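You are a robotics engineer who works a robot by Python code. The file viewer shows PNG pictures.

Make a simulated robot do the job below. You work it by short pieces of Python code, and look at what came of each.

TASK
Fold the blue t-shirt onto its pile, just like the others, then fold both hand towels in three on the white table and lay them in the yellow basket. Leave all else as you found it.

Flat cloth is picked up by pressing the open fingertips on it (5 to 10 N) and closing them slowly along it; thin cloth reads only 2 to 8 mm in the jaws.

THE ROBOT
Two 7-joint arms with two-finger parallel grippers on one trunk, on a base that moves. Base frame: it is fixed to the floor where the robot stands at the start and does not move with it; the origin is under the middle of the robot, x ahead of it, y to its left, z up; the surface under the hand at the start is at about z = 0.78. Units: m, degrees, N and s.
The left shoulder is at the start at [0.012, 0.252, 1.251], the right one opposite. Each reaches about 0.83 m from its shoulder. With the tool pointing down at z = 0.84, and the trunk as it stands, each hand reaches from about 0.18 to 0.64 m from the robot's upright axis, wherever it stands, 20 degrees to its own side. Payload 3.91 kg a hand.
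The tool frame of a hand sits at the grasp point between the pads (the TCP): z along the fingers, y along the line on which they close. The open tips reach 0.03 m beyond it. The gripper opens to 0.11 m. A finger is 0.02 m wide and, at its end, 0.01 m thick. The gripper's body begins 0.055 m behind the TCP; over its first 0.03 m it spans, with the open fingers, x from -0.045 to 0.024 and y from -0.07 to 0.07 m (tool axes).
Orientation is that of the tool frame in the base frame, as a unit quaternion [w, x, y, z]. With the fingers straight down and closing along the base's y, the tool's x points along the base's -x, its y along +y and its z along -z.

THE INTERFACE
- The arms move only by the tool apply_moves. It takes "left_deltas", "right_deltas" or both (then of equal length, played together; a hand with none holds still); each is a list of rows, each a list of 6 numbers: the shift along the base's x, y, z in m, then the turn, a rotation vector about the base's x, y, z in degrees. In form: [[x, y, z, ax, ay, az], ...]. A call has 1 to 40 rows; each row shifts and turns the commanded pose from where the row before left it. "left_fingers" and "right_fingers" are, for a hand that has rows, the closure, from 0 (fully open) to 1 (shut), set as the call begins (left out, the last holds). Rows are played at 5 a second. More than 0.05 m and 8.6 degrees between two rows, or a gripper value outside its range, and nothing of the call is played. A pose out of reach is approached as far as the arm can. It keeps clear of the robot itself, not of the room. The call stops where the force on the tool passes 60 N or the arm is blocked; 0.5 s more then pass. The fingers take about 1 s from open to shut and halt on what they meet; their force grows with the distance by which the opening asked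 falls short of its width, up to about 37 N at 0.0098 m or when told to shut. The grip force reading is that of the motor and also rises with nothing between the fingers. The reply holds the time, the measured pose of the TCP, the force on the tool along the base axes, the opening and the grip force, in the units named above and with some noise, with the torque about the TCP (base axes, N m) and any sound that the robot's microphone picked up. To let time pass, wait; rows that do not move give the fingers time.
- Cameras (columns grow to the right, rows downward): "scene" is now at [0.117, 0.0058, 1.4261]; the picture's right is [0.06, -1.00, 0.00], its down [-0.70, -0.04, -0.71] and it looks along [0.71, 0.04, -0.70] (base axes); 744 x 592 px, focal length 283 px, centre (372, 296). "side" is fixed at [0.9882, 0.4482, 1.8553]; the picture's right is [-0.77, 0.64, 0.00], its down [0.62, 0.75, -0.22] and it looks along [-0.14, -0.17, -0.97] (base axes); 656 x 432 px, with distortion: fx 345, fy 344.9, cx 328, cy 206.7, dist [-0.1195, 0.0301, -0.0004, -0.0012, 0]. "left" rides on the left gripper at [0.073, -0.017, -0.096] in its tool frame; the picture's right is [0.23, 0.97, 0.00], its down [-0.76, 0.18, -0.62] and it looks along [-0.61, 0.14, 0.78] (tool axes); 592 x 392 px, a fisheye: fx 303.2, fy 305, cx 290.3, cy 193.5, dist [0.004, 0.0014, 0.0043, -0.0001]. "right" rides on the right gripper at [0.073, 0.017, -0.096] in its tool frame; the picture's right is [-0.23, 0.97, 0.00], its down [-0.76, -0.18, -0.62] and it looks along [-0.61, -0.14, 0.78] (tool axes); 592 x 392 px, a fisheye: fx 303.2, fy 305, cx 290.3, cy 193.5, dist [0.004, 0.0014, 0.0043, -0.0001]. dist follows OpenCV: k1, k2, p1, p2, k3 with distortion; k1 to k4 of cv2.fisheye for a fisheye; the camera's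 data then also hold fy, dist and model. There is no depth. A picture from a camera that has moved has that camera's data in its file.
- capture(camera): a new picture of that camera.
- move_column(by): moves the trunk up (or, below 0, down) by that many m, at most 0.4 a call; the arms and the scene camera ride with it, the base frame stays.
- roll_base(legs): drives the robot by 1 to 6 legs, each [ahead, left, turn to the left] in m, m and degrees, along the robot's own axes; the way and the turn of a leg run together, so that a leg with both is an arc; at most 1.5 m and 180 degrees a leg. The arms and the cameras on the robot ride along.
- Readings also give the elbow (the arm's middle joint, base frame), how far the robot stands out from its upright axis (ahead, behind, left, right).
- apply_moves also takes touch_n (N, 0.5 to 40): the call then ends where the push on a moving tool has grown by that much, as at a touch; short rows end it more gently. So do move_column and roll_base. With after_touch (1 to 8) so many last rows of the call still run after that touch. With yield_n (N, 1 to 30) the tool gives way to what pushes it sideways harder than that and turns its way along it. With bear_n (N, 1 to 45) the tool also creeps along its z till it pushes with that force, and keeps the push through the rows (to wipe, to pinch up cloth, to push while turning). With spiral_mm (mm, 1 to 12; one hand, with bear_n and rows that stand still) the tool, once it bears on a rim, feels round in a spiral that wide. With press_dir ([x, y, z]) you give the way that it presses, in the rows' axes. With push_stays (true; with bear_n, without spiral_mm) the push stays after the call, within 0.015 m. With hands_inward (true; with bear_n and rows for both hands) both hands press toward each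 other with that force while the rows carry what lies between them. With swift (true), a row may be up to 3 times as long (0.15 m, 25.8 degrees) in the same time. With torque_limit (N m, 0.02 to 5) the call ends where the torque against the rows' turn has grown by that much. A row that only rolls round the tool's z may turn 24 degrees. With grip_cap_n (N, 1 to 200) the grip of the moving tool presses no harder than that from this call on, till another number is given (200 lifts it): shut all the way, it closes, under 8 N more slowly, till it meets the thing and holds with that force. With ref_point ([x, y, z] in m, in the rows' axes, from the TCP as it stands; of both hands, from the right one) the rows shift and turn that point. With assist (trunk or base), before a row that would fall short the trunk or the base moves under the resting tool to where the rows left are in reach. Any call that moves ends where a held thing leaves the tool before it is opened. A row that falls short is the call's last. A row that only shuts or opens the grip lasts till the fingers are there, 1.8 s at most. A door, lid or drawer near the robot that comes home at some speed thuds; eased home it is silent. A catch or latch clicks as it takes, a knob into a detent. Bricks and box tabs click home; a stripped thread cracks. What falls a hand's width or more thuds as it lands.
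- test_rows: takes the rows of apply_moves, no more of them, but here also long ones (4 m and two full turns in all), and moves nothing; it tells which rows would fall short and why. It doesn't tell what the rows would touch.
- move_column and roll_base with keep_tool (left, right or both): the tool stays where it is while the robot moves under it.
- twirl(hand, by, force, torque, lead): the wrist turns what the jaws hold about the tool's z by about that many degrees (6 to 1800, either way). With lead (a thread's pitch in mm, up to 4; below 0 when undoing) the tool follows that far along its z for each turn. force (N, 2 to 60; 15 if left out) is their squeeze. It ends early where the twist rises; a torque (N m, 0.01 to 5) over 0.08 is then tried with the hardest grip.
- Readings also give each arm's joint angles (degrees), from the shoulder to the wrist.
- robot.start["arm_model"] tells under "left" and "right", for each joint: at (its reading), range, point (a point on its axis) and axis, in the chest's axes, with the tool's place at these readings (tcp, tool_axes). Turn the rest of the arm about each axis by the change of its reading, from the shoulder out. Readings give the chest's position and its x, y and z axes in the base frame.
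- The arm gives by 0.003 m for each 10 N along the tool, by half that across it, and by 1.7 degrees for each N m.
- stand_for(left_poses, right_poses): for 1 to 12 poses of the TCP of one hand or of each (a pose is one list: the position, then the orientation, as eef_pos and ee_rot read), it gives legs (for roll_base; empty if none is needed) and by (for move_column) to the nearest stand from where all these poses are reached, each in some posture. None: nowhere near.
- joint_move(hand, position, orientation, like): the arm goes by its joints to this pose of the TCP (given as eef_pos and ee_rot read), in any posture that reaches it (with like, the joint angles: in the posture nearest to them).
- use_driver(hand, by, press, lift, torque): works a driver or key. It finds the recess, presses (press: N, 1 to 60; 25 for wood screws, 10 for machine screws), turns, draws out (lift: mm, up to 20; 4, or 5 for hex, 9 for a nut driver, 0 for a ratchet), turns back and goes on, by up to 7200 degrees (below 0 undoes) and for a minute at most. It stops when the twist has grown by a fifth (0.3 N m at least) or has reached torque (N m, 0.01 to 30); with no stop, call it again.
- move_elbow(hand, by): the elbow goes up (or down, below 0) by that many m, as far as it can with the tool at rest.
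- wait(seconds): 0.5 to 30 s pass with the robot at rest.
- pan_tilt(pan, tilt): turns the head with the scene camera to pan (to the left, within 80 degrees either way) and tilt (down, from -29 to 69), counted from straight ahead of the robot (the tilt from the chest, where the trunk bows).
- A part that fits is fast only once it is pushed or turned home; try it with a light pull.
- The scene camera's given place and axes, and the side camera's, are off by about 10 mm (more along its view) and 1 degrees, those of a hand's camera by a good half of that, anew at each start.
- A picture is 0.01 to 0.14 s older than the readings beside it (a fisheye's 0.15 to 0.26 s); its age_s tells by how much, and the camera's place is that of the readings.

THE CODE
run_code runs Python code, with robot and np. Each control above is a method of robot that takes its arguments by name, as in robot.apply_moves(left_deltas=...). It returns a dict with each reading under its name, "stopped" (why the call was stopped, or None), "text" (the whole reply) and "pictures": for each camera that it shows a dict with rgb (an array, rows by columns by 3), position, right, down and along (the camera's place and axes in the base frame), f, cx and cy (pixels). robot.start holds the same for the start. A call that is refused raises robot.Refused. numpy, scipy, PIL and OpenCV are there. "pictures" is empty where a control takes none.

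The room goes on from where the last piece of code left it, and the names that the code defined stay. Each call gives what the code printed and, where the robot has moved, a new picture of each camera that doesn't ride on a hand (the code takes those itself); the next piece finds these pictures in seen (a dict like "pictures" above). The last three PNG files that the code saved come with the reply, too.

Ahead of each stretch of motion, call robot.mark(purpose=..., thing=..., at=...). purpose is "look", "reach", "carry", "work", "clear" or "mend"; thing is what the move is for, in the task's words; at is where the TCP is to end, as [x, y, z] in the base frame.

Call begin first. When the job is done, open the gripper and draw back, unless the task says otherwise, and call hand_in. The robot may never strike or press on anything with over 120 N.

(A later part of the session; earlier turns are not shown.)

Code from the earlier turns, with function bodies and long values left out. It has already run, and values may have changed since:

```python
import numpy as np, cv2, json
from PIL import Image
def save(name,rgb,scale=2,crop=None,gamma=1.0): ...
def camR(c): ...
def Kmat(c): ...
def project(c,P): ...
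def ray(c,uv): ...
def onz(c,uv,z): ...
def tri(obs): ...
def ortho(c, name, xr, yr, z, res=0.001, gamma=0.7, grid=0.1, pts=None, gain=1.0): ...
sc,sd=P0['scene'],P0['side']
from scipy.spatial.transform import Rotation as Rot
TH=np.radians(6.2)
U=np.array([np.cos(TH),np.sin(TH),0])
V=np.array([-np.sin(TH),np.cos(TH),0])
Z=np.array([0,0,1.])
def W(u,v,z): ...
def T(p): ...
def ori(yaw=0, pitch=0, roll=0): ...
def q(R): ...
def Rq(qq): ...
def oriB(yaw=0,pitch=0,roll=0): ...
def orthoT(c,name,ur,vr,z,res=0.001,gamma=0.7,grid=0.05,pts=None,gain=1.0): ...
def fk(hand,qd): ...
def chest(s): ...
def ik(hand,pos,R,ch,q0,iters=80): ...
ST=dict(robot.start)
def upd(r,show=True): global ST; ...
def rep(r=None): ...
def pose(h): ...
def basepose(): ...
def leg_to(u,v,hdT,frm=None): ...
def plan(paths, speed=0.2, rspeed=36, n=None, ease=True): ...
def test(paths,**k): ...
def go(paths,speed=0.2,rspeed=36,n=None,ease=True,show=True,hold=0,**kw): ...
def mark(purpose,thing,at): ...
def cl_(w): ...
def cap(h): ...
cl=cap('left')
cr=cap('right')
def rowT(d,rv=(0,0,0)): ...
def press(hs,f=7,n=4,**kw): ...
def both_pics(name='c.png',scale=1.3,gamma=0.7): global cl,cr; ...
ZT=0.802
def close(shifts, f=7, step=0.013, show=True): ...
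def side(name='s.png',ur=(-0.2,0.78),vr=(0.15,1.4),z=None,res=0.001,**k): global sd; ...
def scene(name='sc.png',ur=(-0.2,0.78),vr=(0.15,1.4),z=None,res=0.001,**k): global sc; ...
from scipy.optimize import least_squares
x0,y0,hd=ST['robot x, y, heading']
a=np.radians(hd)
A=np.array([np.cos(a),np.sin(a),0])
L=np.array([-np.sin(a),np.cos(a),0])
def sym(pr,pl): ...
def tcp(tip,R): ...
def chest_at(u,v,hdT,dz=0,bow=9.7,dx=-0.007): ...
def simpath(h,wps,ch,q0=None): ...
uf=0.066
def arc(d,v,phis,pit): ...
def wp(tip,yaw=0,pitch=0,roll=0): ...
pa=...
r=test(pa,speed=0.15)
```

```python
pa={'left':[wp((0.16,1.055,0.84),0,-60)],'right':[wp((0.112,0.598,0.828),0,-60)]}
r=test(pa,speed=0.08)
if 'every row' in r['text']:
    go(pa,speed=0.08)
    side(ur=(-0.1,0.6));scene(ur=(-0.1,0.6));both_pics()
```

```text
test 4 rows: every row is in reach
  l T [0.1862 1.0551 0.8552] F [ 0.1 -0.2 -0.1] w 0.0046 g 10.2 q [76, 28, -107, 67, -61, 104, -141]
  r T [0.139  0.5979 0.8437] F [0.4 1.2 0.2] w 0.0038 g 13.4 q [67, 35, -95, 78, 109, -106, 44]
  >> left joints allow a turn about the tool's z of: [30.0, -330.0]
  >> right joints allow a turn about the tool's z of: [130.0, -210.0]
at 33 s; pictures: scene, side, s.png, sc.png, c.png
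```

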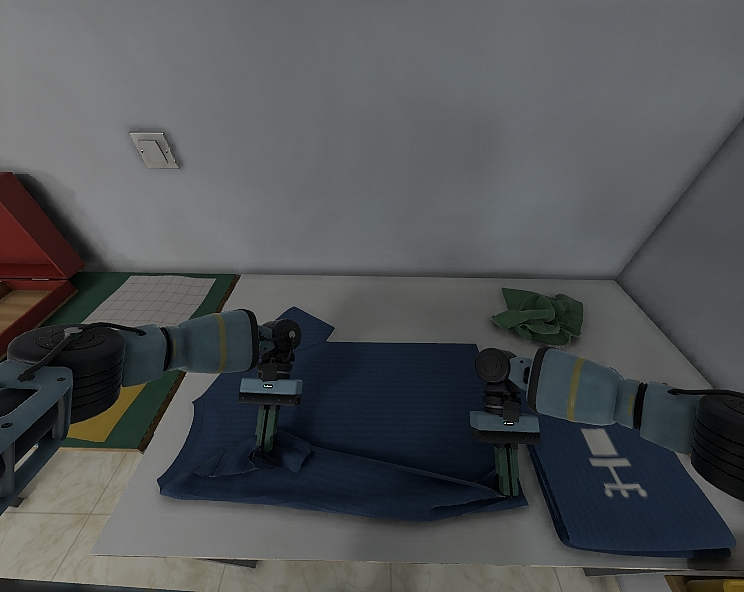

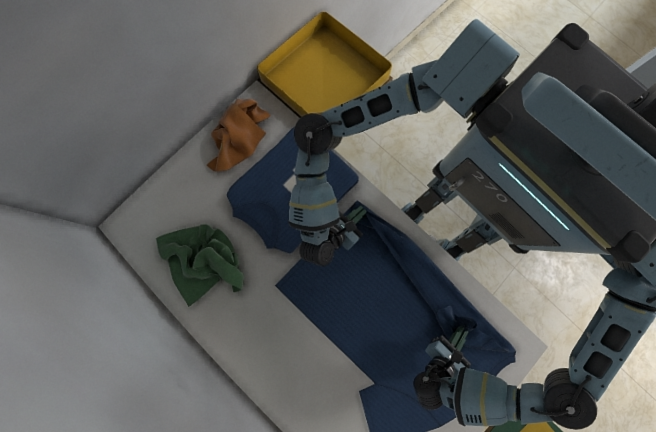

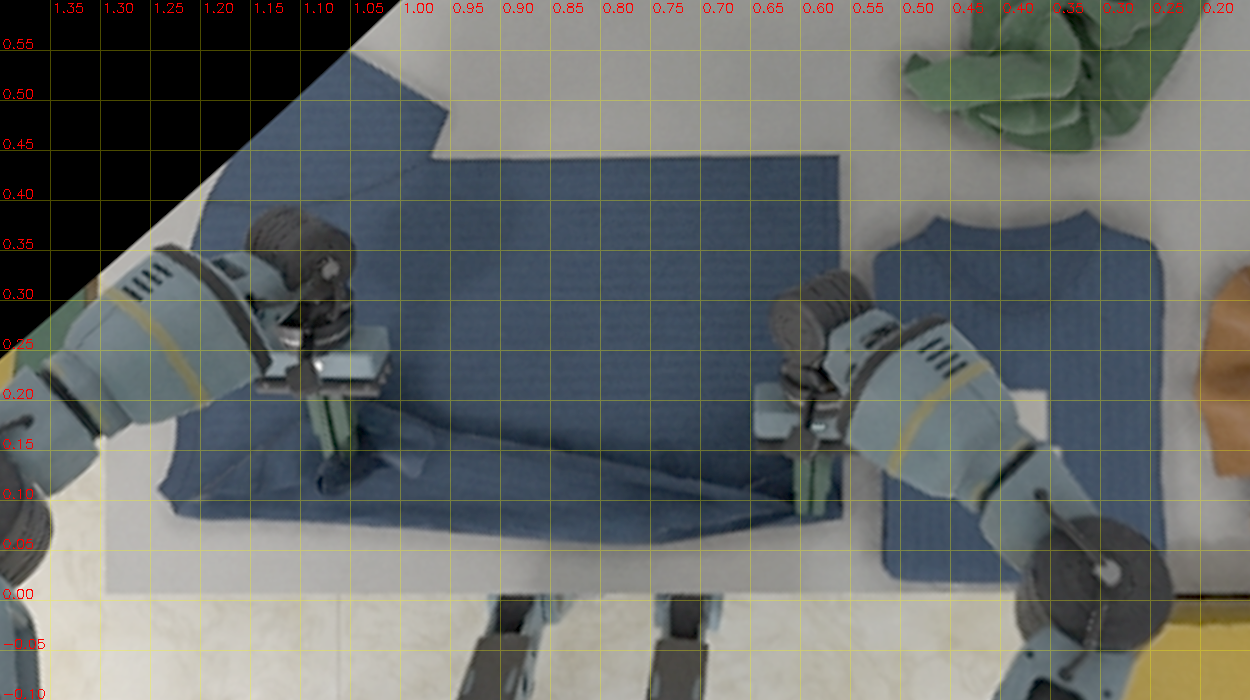

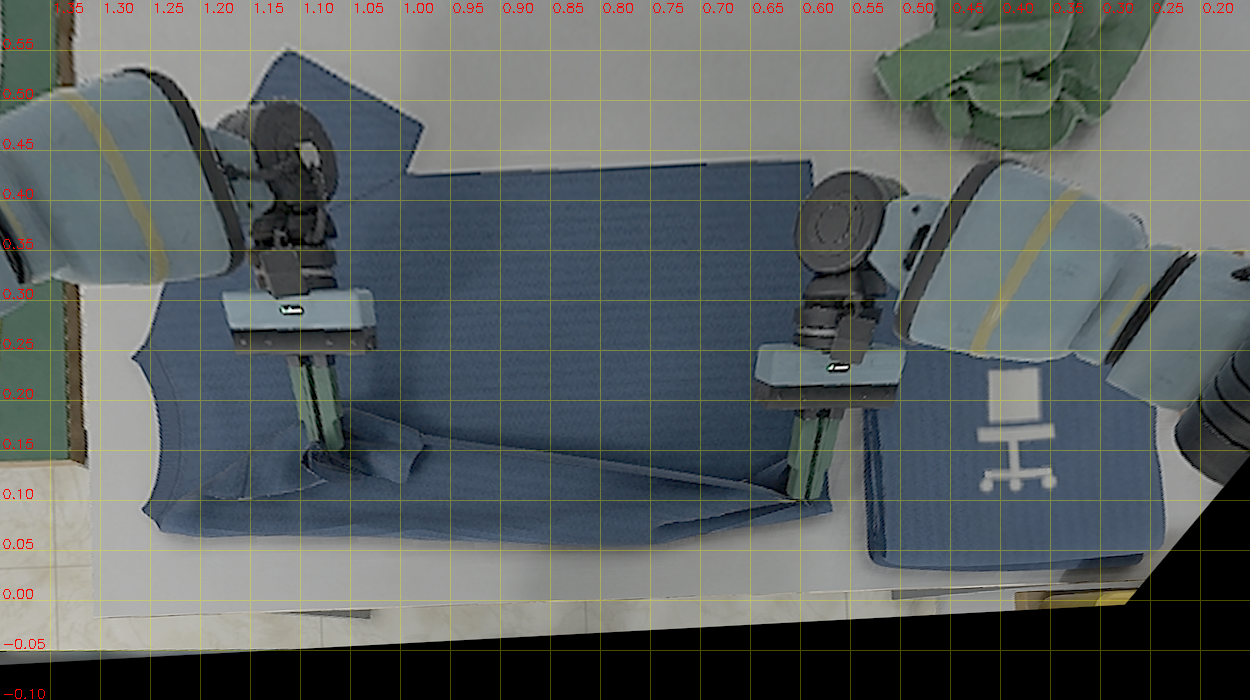

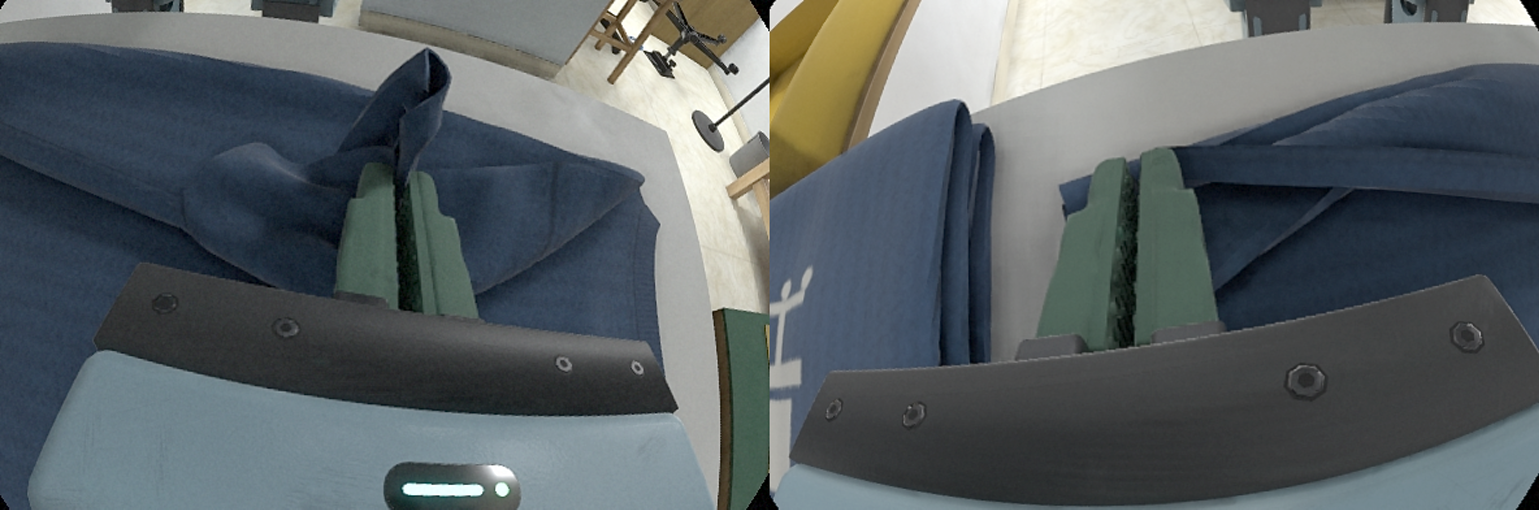

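```python
pa={'left':[wp((0.08,1.057,0.905),0,-50),wp((-0.04,1.057,0.912),0,-42)],'right':[wp((0.06,0.601,0.858),0,-50),wp((-0.005,0.603,0.845),0,-42)]}
r=test(pa,speed=0.12)
if 'every row' in r['text']:
    mark('mend','blue t-shirt',(0.13,0.6,0.84))
    go(pa,speed=0.12)
    side(ur=(-0.15,0.5));scene(ur=(-0.15,0.5));both_pics()
```

```text
test 11 rows: every row is in reach
  l T [-0.0195  1.0572  0.9331] F [ 0.2 -0.1 -0.1] w 0.0046 g 10.1 q [82, 56, -111, 136, -81, 80, -102]
  r T [0.0142 0.6034 0.8671] F [ 0.   0.8 -0.1] w 0.0038 g 13.1 q [64, 54, -97, 121, 92, -87, 67]
  >> left joints allow a turn about the tool's z of: [70.0, -280.0]
  >> right joints allow a turn about the tool's z of: [100.0, -230.0]
at 38 s; pictures: scene, side, s.png, sc.png, c.png
```

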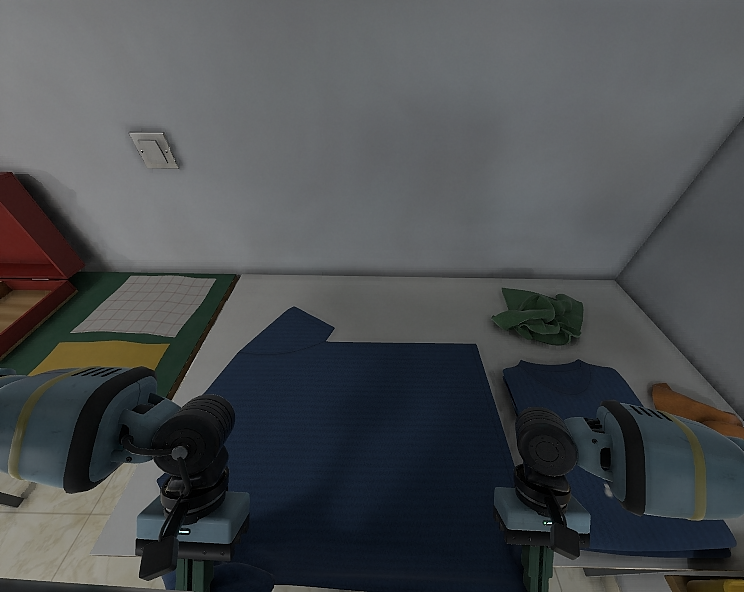

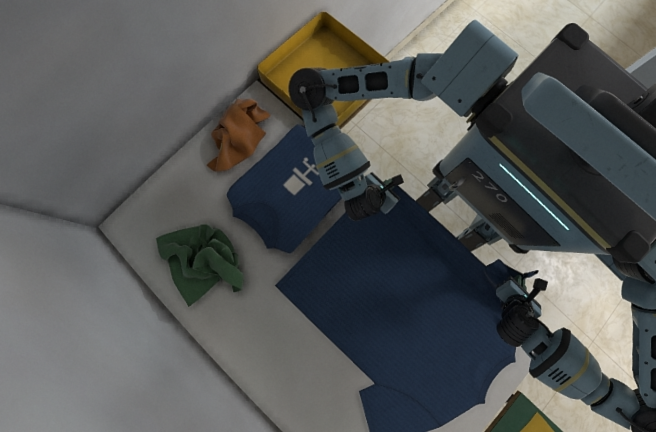

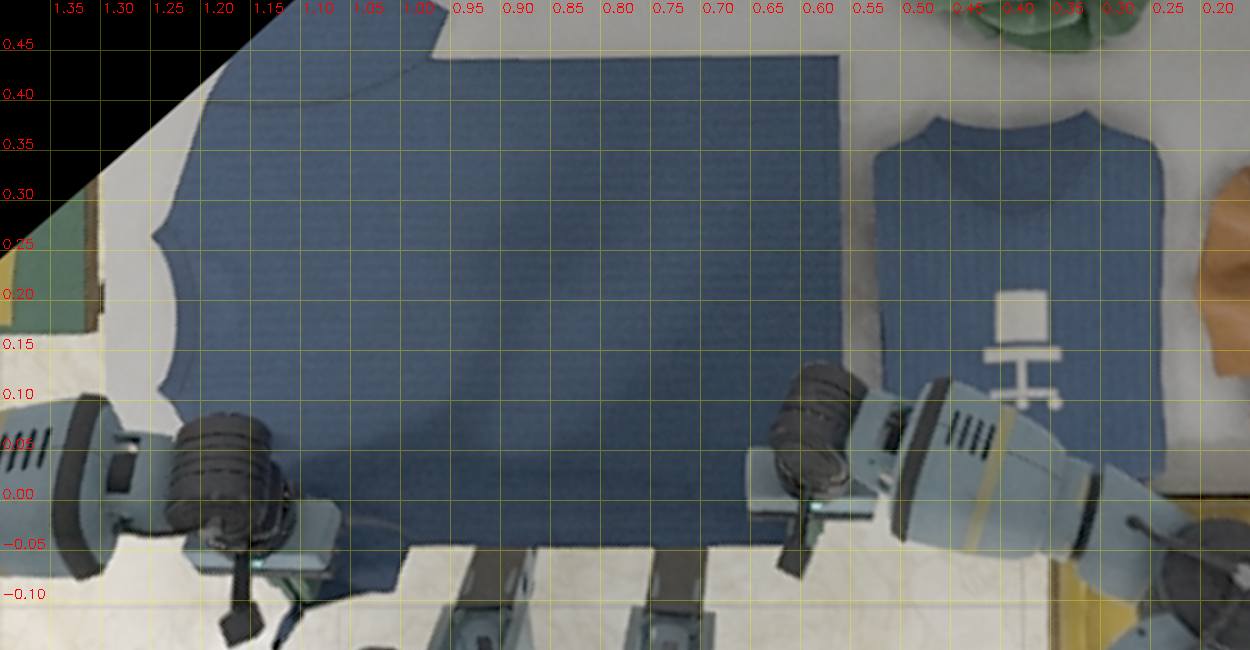

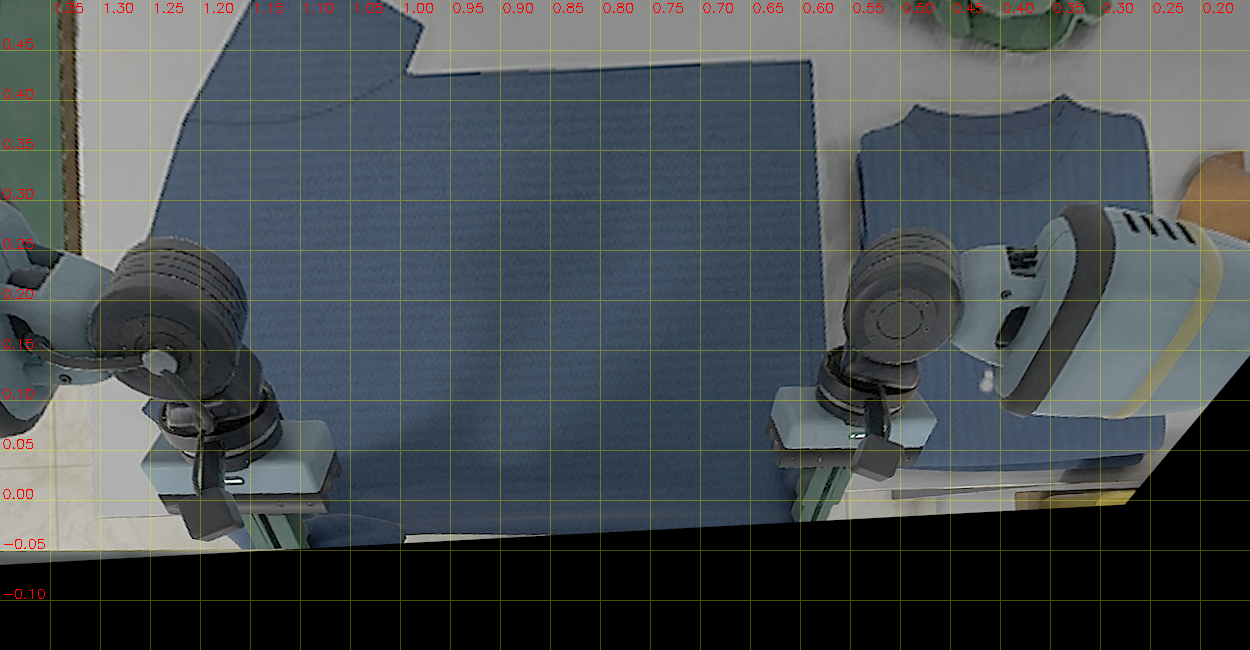

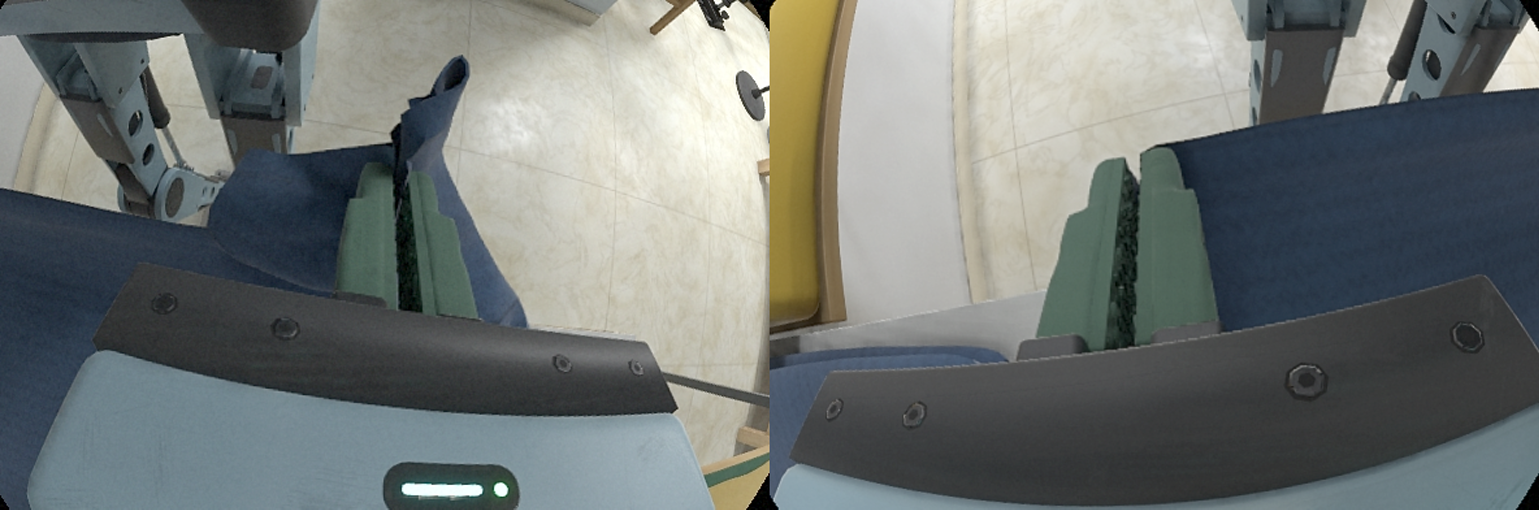

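```python
pa={'left':[wp((0.05,1.057,0.912),0,-58),wp((0.135,1.057,0.872),0,-72)],'right':[wp((0.048,0.602,0.857),0,-58),wp((0.10,0.60,0.845),0,-72)]}
r=test(pa,speed=0.12)
if 'every row' in r['text']:
    mark('work','blue t-shirt',(0.13,0.6,0.85))
    go(pa,speed=0.12)
    side(ur=(-0.15,0.5));scene(ur=(-0.15,0.5));both_pics()
```

```text
test 10 rows: every row is in reach
  l T [0.1638 1.0575 0.8816] F [-0.2 -0.2 -0.3] w 0.0046 g 10.3 q [76, 28, -108, 67, -53, 111, -140]
  r T [0.1284 0.6008 0.8549] F [-0.2  0.9 -0.1] w 0.0038 g 13.4 q [71, 31, -106, 72, 122, -109, 41]
  >> left joints allow a turn about the tool's z of: [30.0, -330.0]
  >> right joints allow a turn about the tool's z of: [140.0, -210.0]
at 42 s; pictures: scene, side, s.png, sc.png, c.png
```

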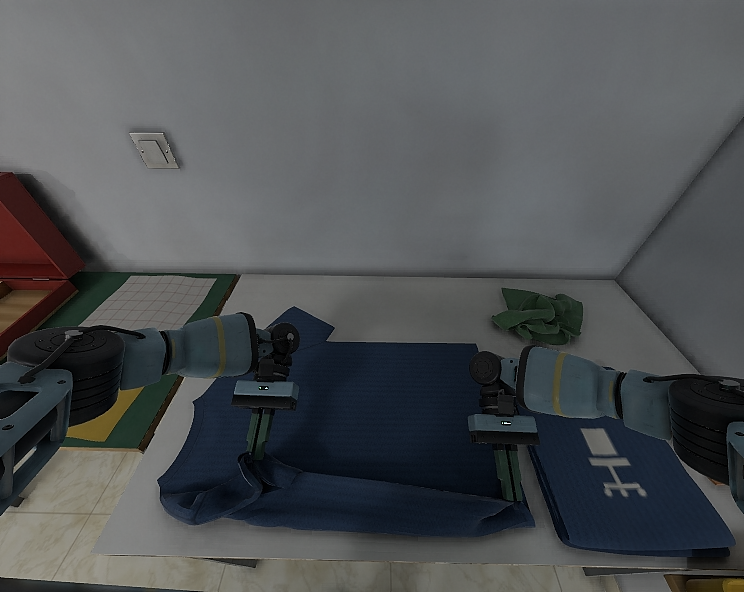

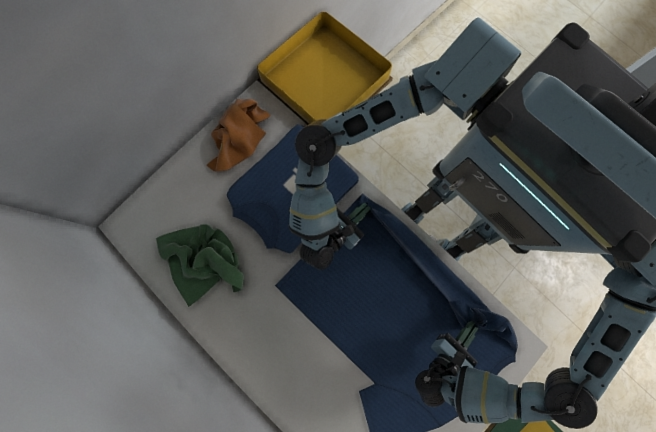

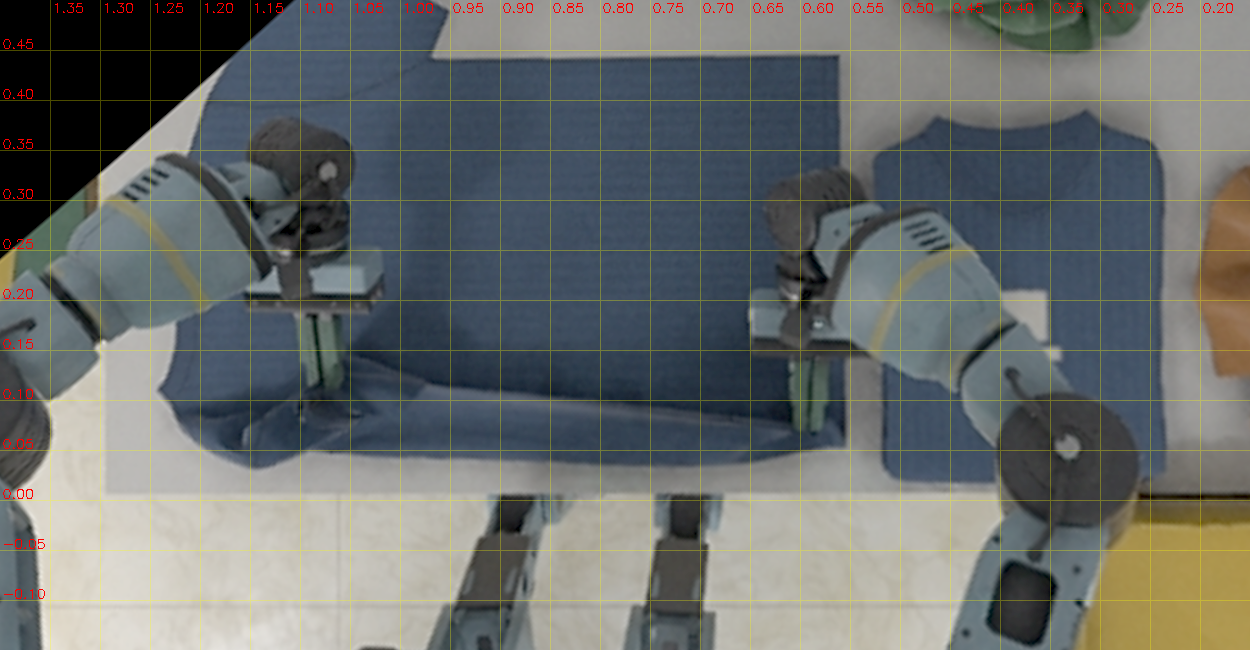

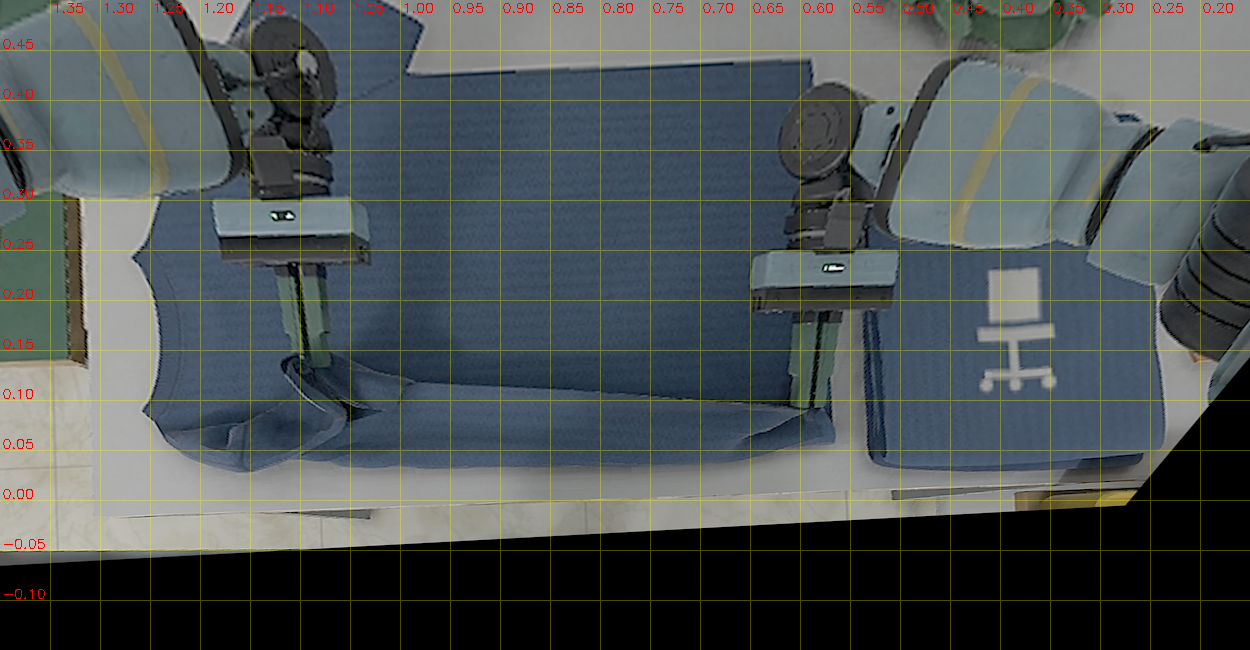

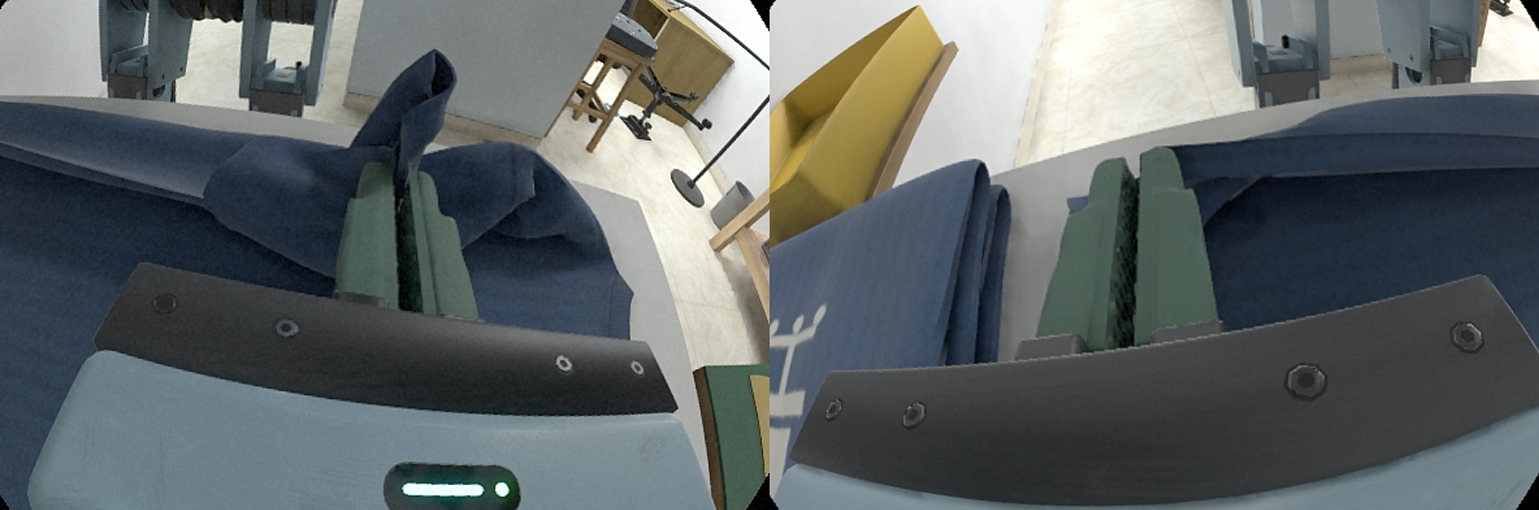

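```python
pa={'left':[wp((0.18,1.057,0.858),0,-70)],'right':[wp((0.122,0.599,0.838),0,-70)]}
r=test(pa,speed=0.08)
if 'every row' in r['text']:
    go(pa,speed=0.08)
    side(ur=(-0.15,0.5));scene(ur=(-0.15,0.5));both_pics()
```

```text
test 4 rows: every row is in reach
  l T [0.2084 1.0568 0.8695] F [-0.2 -0.4 -0.3] w 0.0046 g 10.0 q [76, 20, -110, 51, -54, 115, -149]
  r T [0.1505 0.5987 0.8474] F [ 0.   1.  -0.5] w 0.0038 g 13.8 q [73, 28, -109, 65, 123, -109, 36]
  >> left joints allow a turn about the tool's z of: [20.0, -330.0]
  >> right joints allow a turn about the tool's z of: [150.0, -210.0]
at 43 s; pictures: scene, side, s.png, sc.png, c.png
```

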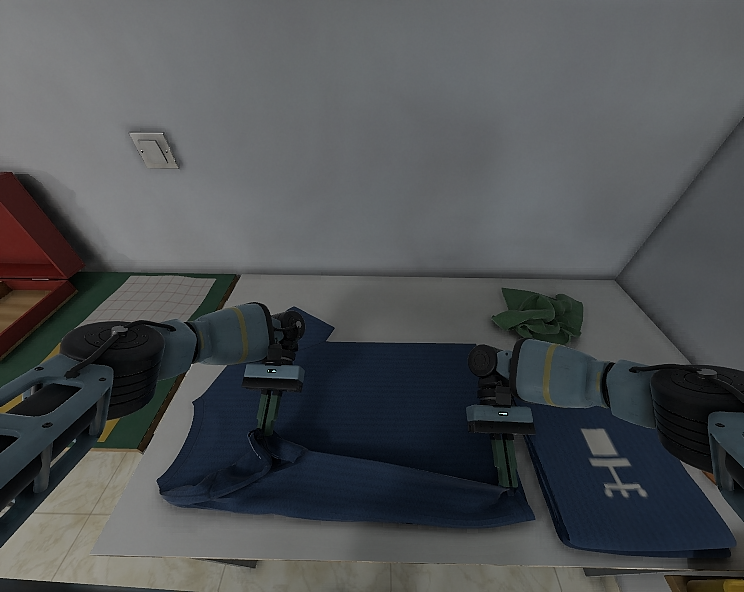

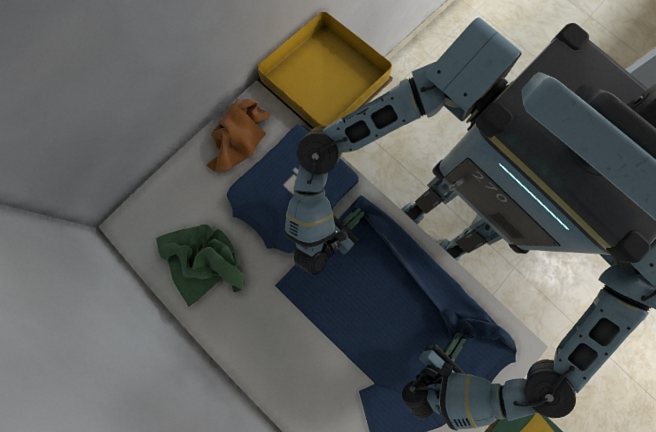

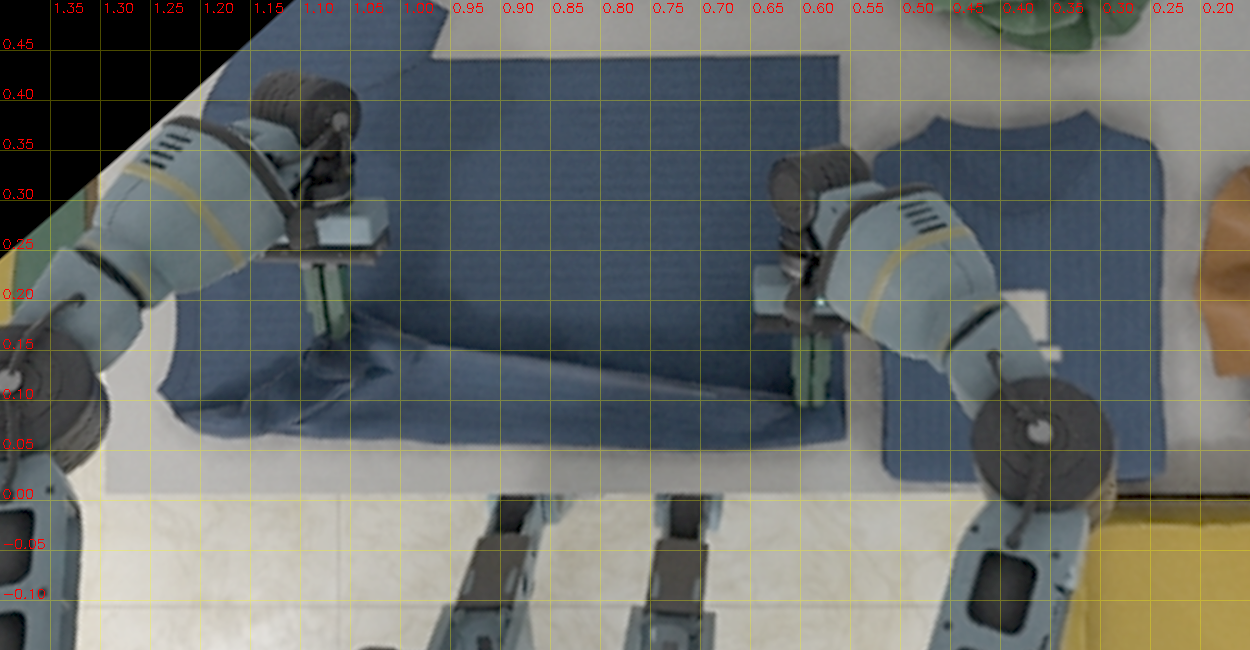

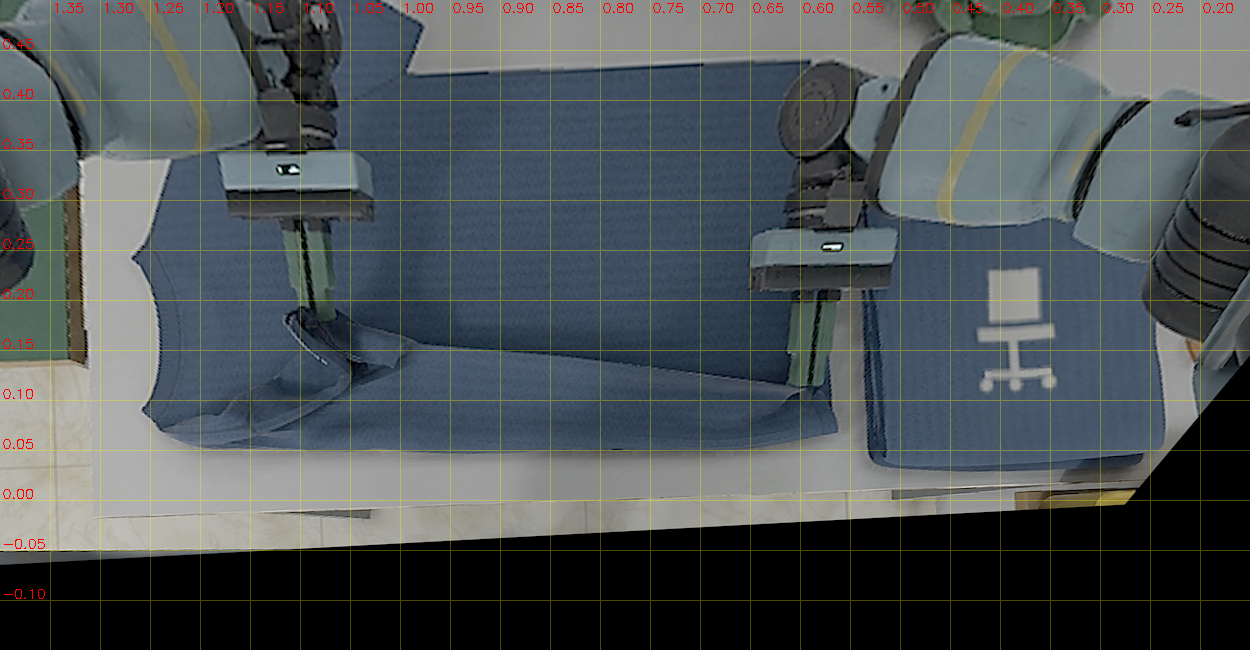

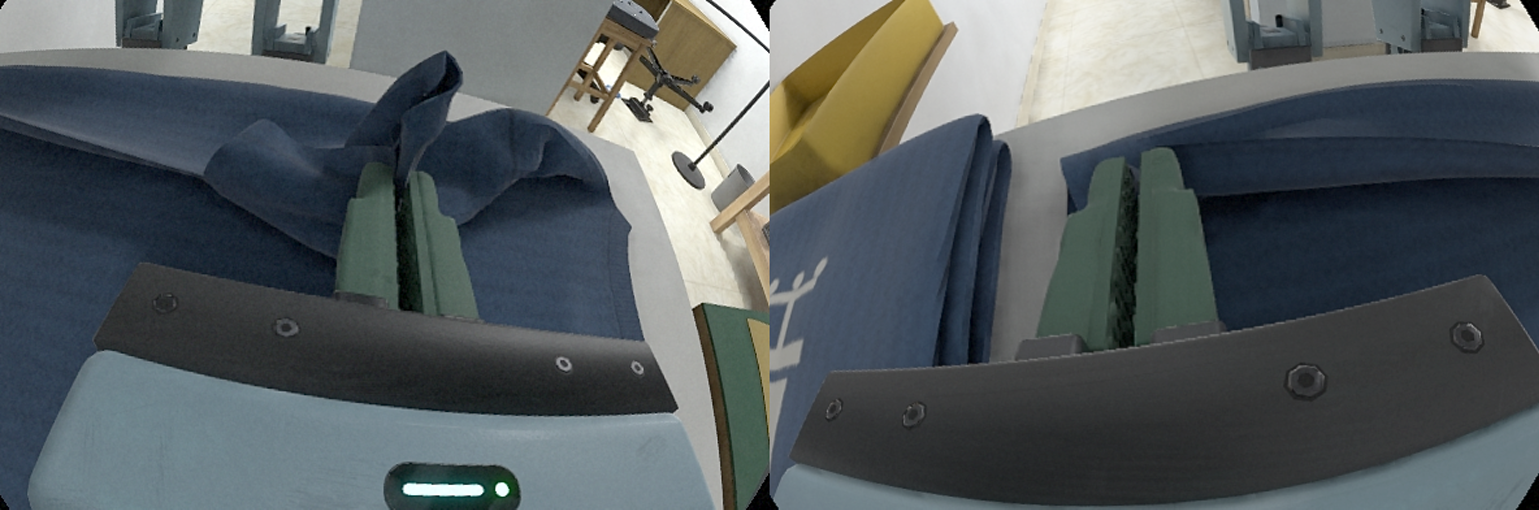

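```python
pa={'left':[wp((0.21,1.057,0.865),0,-55),wp((0.29,1.055,0.91),20,-25),((0.40,1.05,0.93),ori(90))],
    'right':[wp((0.16,0.60,0.84),0,-60),wp((0.26,0.595,0.89),20,-25),((0.40,0.585,0.91),ori(90))]}
r=test(pa,speed=0.2,rspeed=40)
if 'every row' in r['text']:
    mark('clear','blue t-shirt',(0.40,0.585,0.91))
    upd(robot.apply_moves(left_deltas=[[0]*6]*2,right_deltas=[[0]*6]*2,left_fingers=cl_(0.045),right_fingers=cl_(0.045)),False)
    go(pa,speed=0.2,rspeed=40)
    side(ur=(-0.1,0.65));scene(ur=(-0.1,0.65));both_pics()
```

```text
test 18 rows: every row is in reach
  l T [0.3987 1.0497 0.93  ] F [-0.3 -0.1 -0.2] w 0.0445 g 0.1 q [99, 30, -114, 75, -84, 66, -46]
  r T [0.4   0.584 0.91 ] F [-0.5  0.  -0.7] w 0.0448 g 0.0 q [90, 34, -101, 72, 87, -72, -51]
  >> left joints allow a turn about the tool's z of: [120.0, -220.0]
  >> right joints allow a turn about the tool's z of: [220.0, -120.0]
at 49 s; pictures: scene, side, s.png, sc.png, c.png
```

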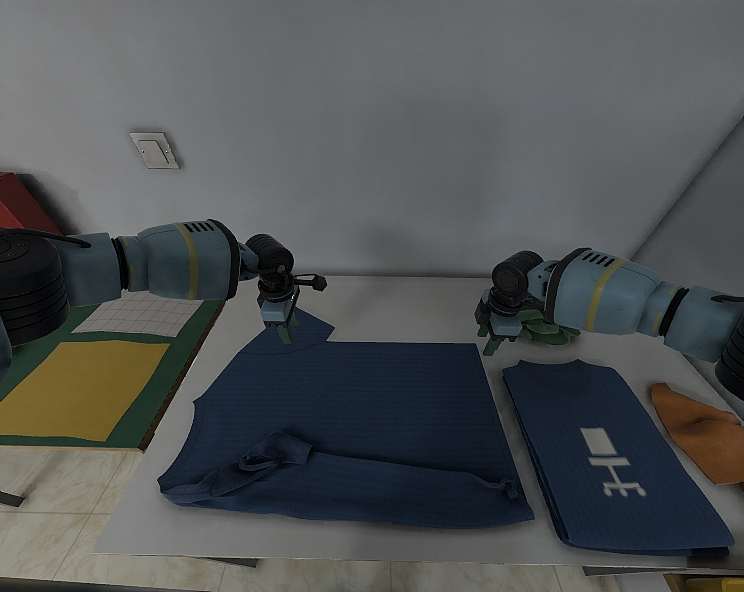

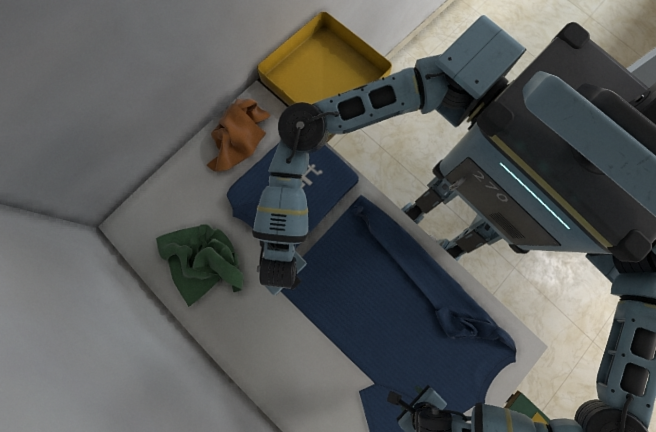

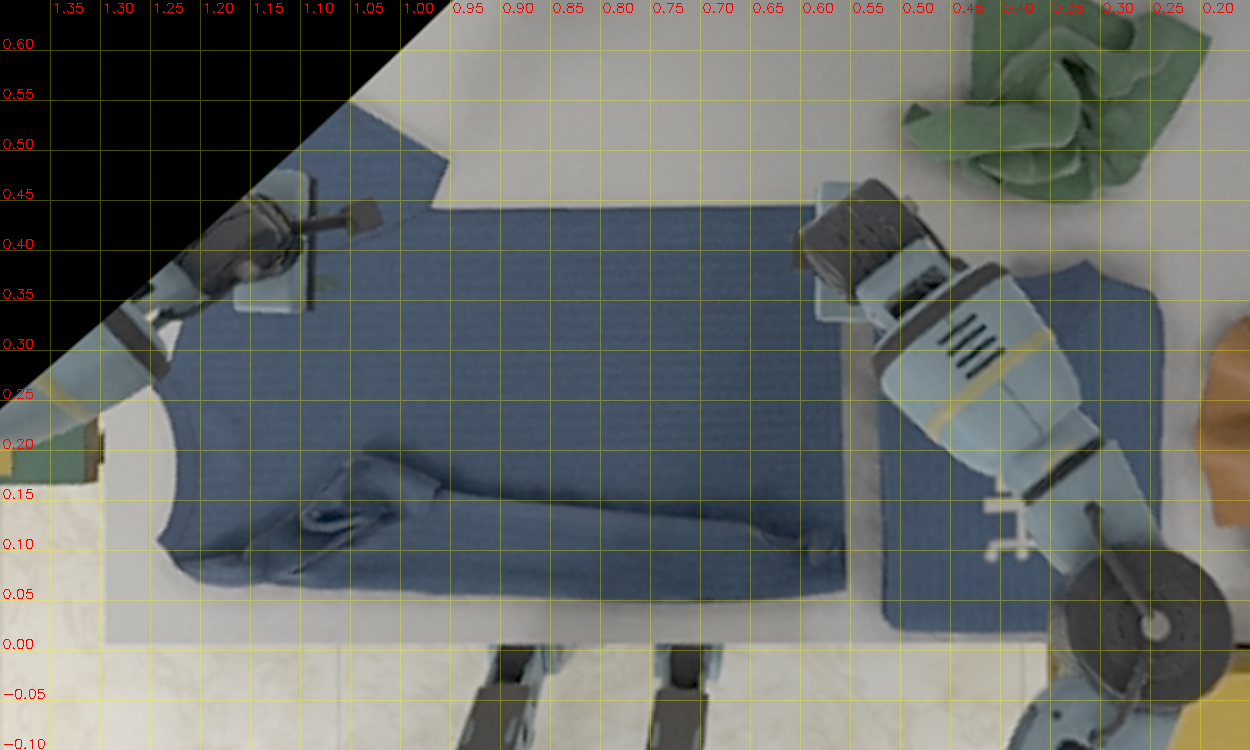

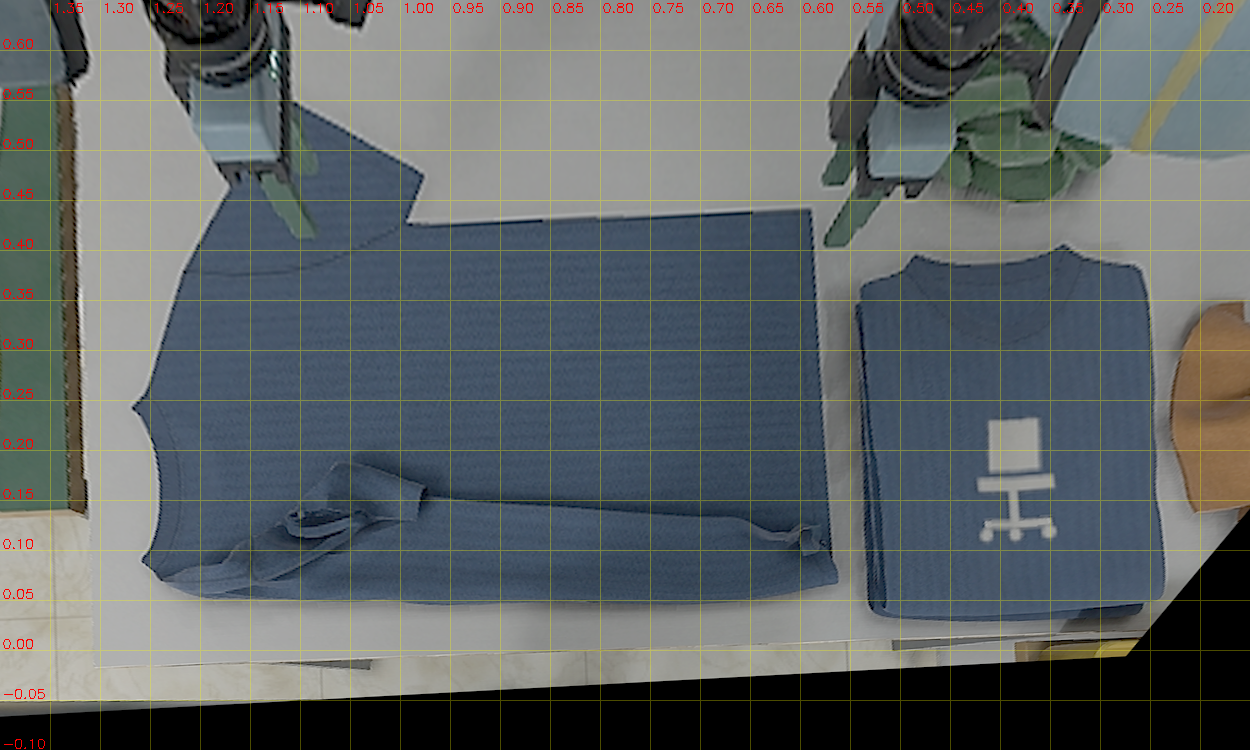

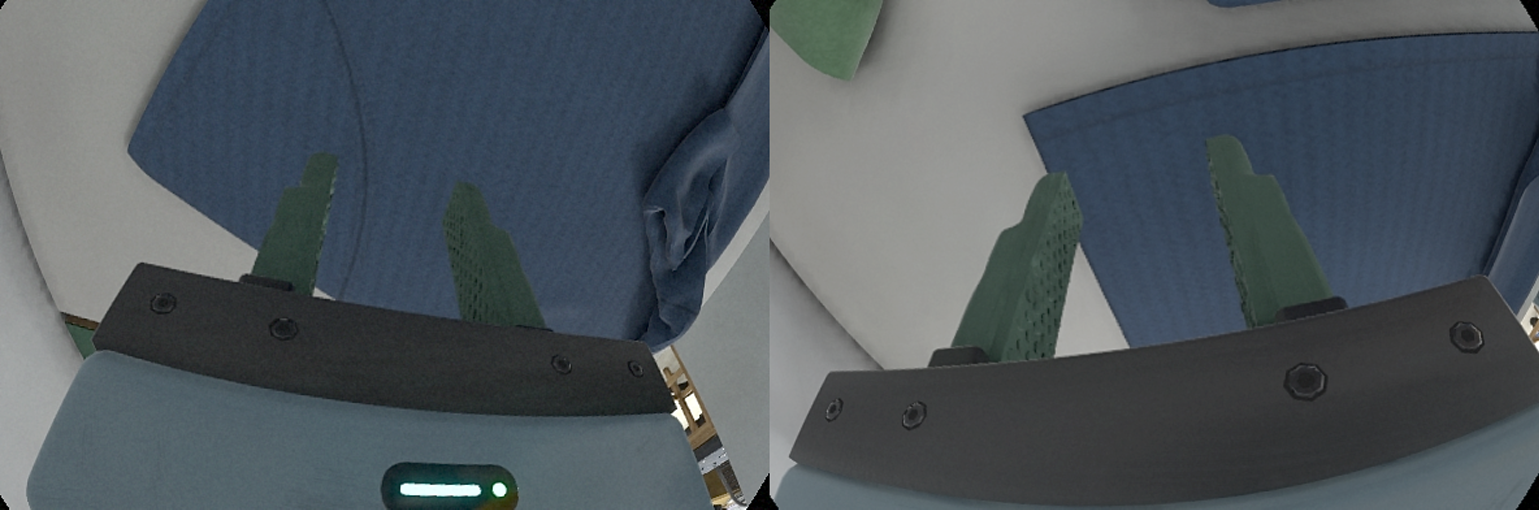

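```python
def zoom(c,name,pT,half=60,scale=8,gamma=0.5):
    uv=project(c,W(*pT))[0].astype(int); h,w=c['rgb'].shape[:2]
    x0=int(np.clip(uv[0]-half,0,w-2*half));y0=int(np.clip(uv[1]-half,0,h-2*half))
    im=c['rgb'][y0:y0+2*half,x0:x0+2*half].astype(float)
    lo,hi=np.percentile(im,0.5),np.percentile(im,99.5)
    im=np.clip((im-lo*0.8)/(hi-lo*0.8),0,1)**gamma
    im=cv2.resize((im*255).astype(np.uint8),None,fx=scale,fy=scale,interpolation=cv2.INTER_CUBIC)
    for k in range((x0//10+1)*10,x0+2*half,10): cv2.putText(im,str(k),(int((k-x0+.5)*scale)-12,12),0,0.4,(255,255,0),1); cv2.line(im,(int((k-x0+.5)*scale),14),(int((k-x0+.5)*scale),22),(255,255,0),1)
    for k in range((y0//10+1)*10,y0+2*half,10): cv2.putText(im,str(k),(0,int((k-y0+.5)*scale)+4),0,0.4,(255,255,0),1); cv2.line(im,(28,int((k-y0+.5)*scale)),(36,int((k-y0+.5)*scale)),(255,255,0),1)
    if name: Image.fromarray(im).save(name)
    return im
a=zoom(sc,None,(0.13,1.09,0.81),80,5);b=zoom(sd,None,(0.13,1.09,0.81),50,8)
Image.fromarray(np.hstack([a,b])).save('a.png')
a=zoom(cl,None,(0.13,1.09,0.81),100,4);b=zoom(sc,None,(0.11,0.6,0.81),50,8)
Image.fromarray(np.hstack([a,b])).save('b.png')
a=orthoT(cl,None,(0.3,0.65),(0.9,1.25),ZT,res=0.0005);
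ortho_l=orthoT(cl,'l.png',(0.3,0.65),(0.9,1.25),ZT,res=0.0005);orthoT(cr,'r.png',(0.3,0.65),(0.45,0.8),ZT,res=0.0005)
Image.fromarray(np.hstack([np.array(Image.open('l.png')),np.array(Image.open('r.png'))])).save('c.png')
import os; os.remove('l.png'); os.remove('r.png')
```

```text
at 49 s; pictures: a.png, b.png, c.png
```

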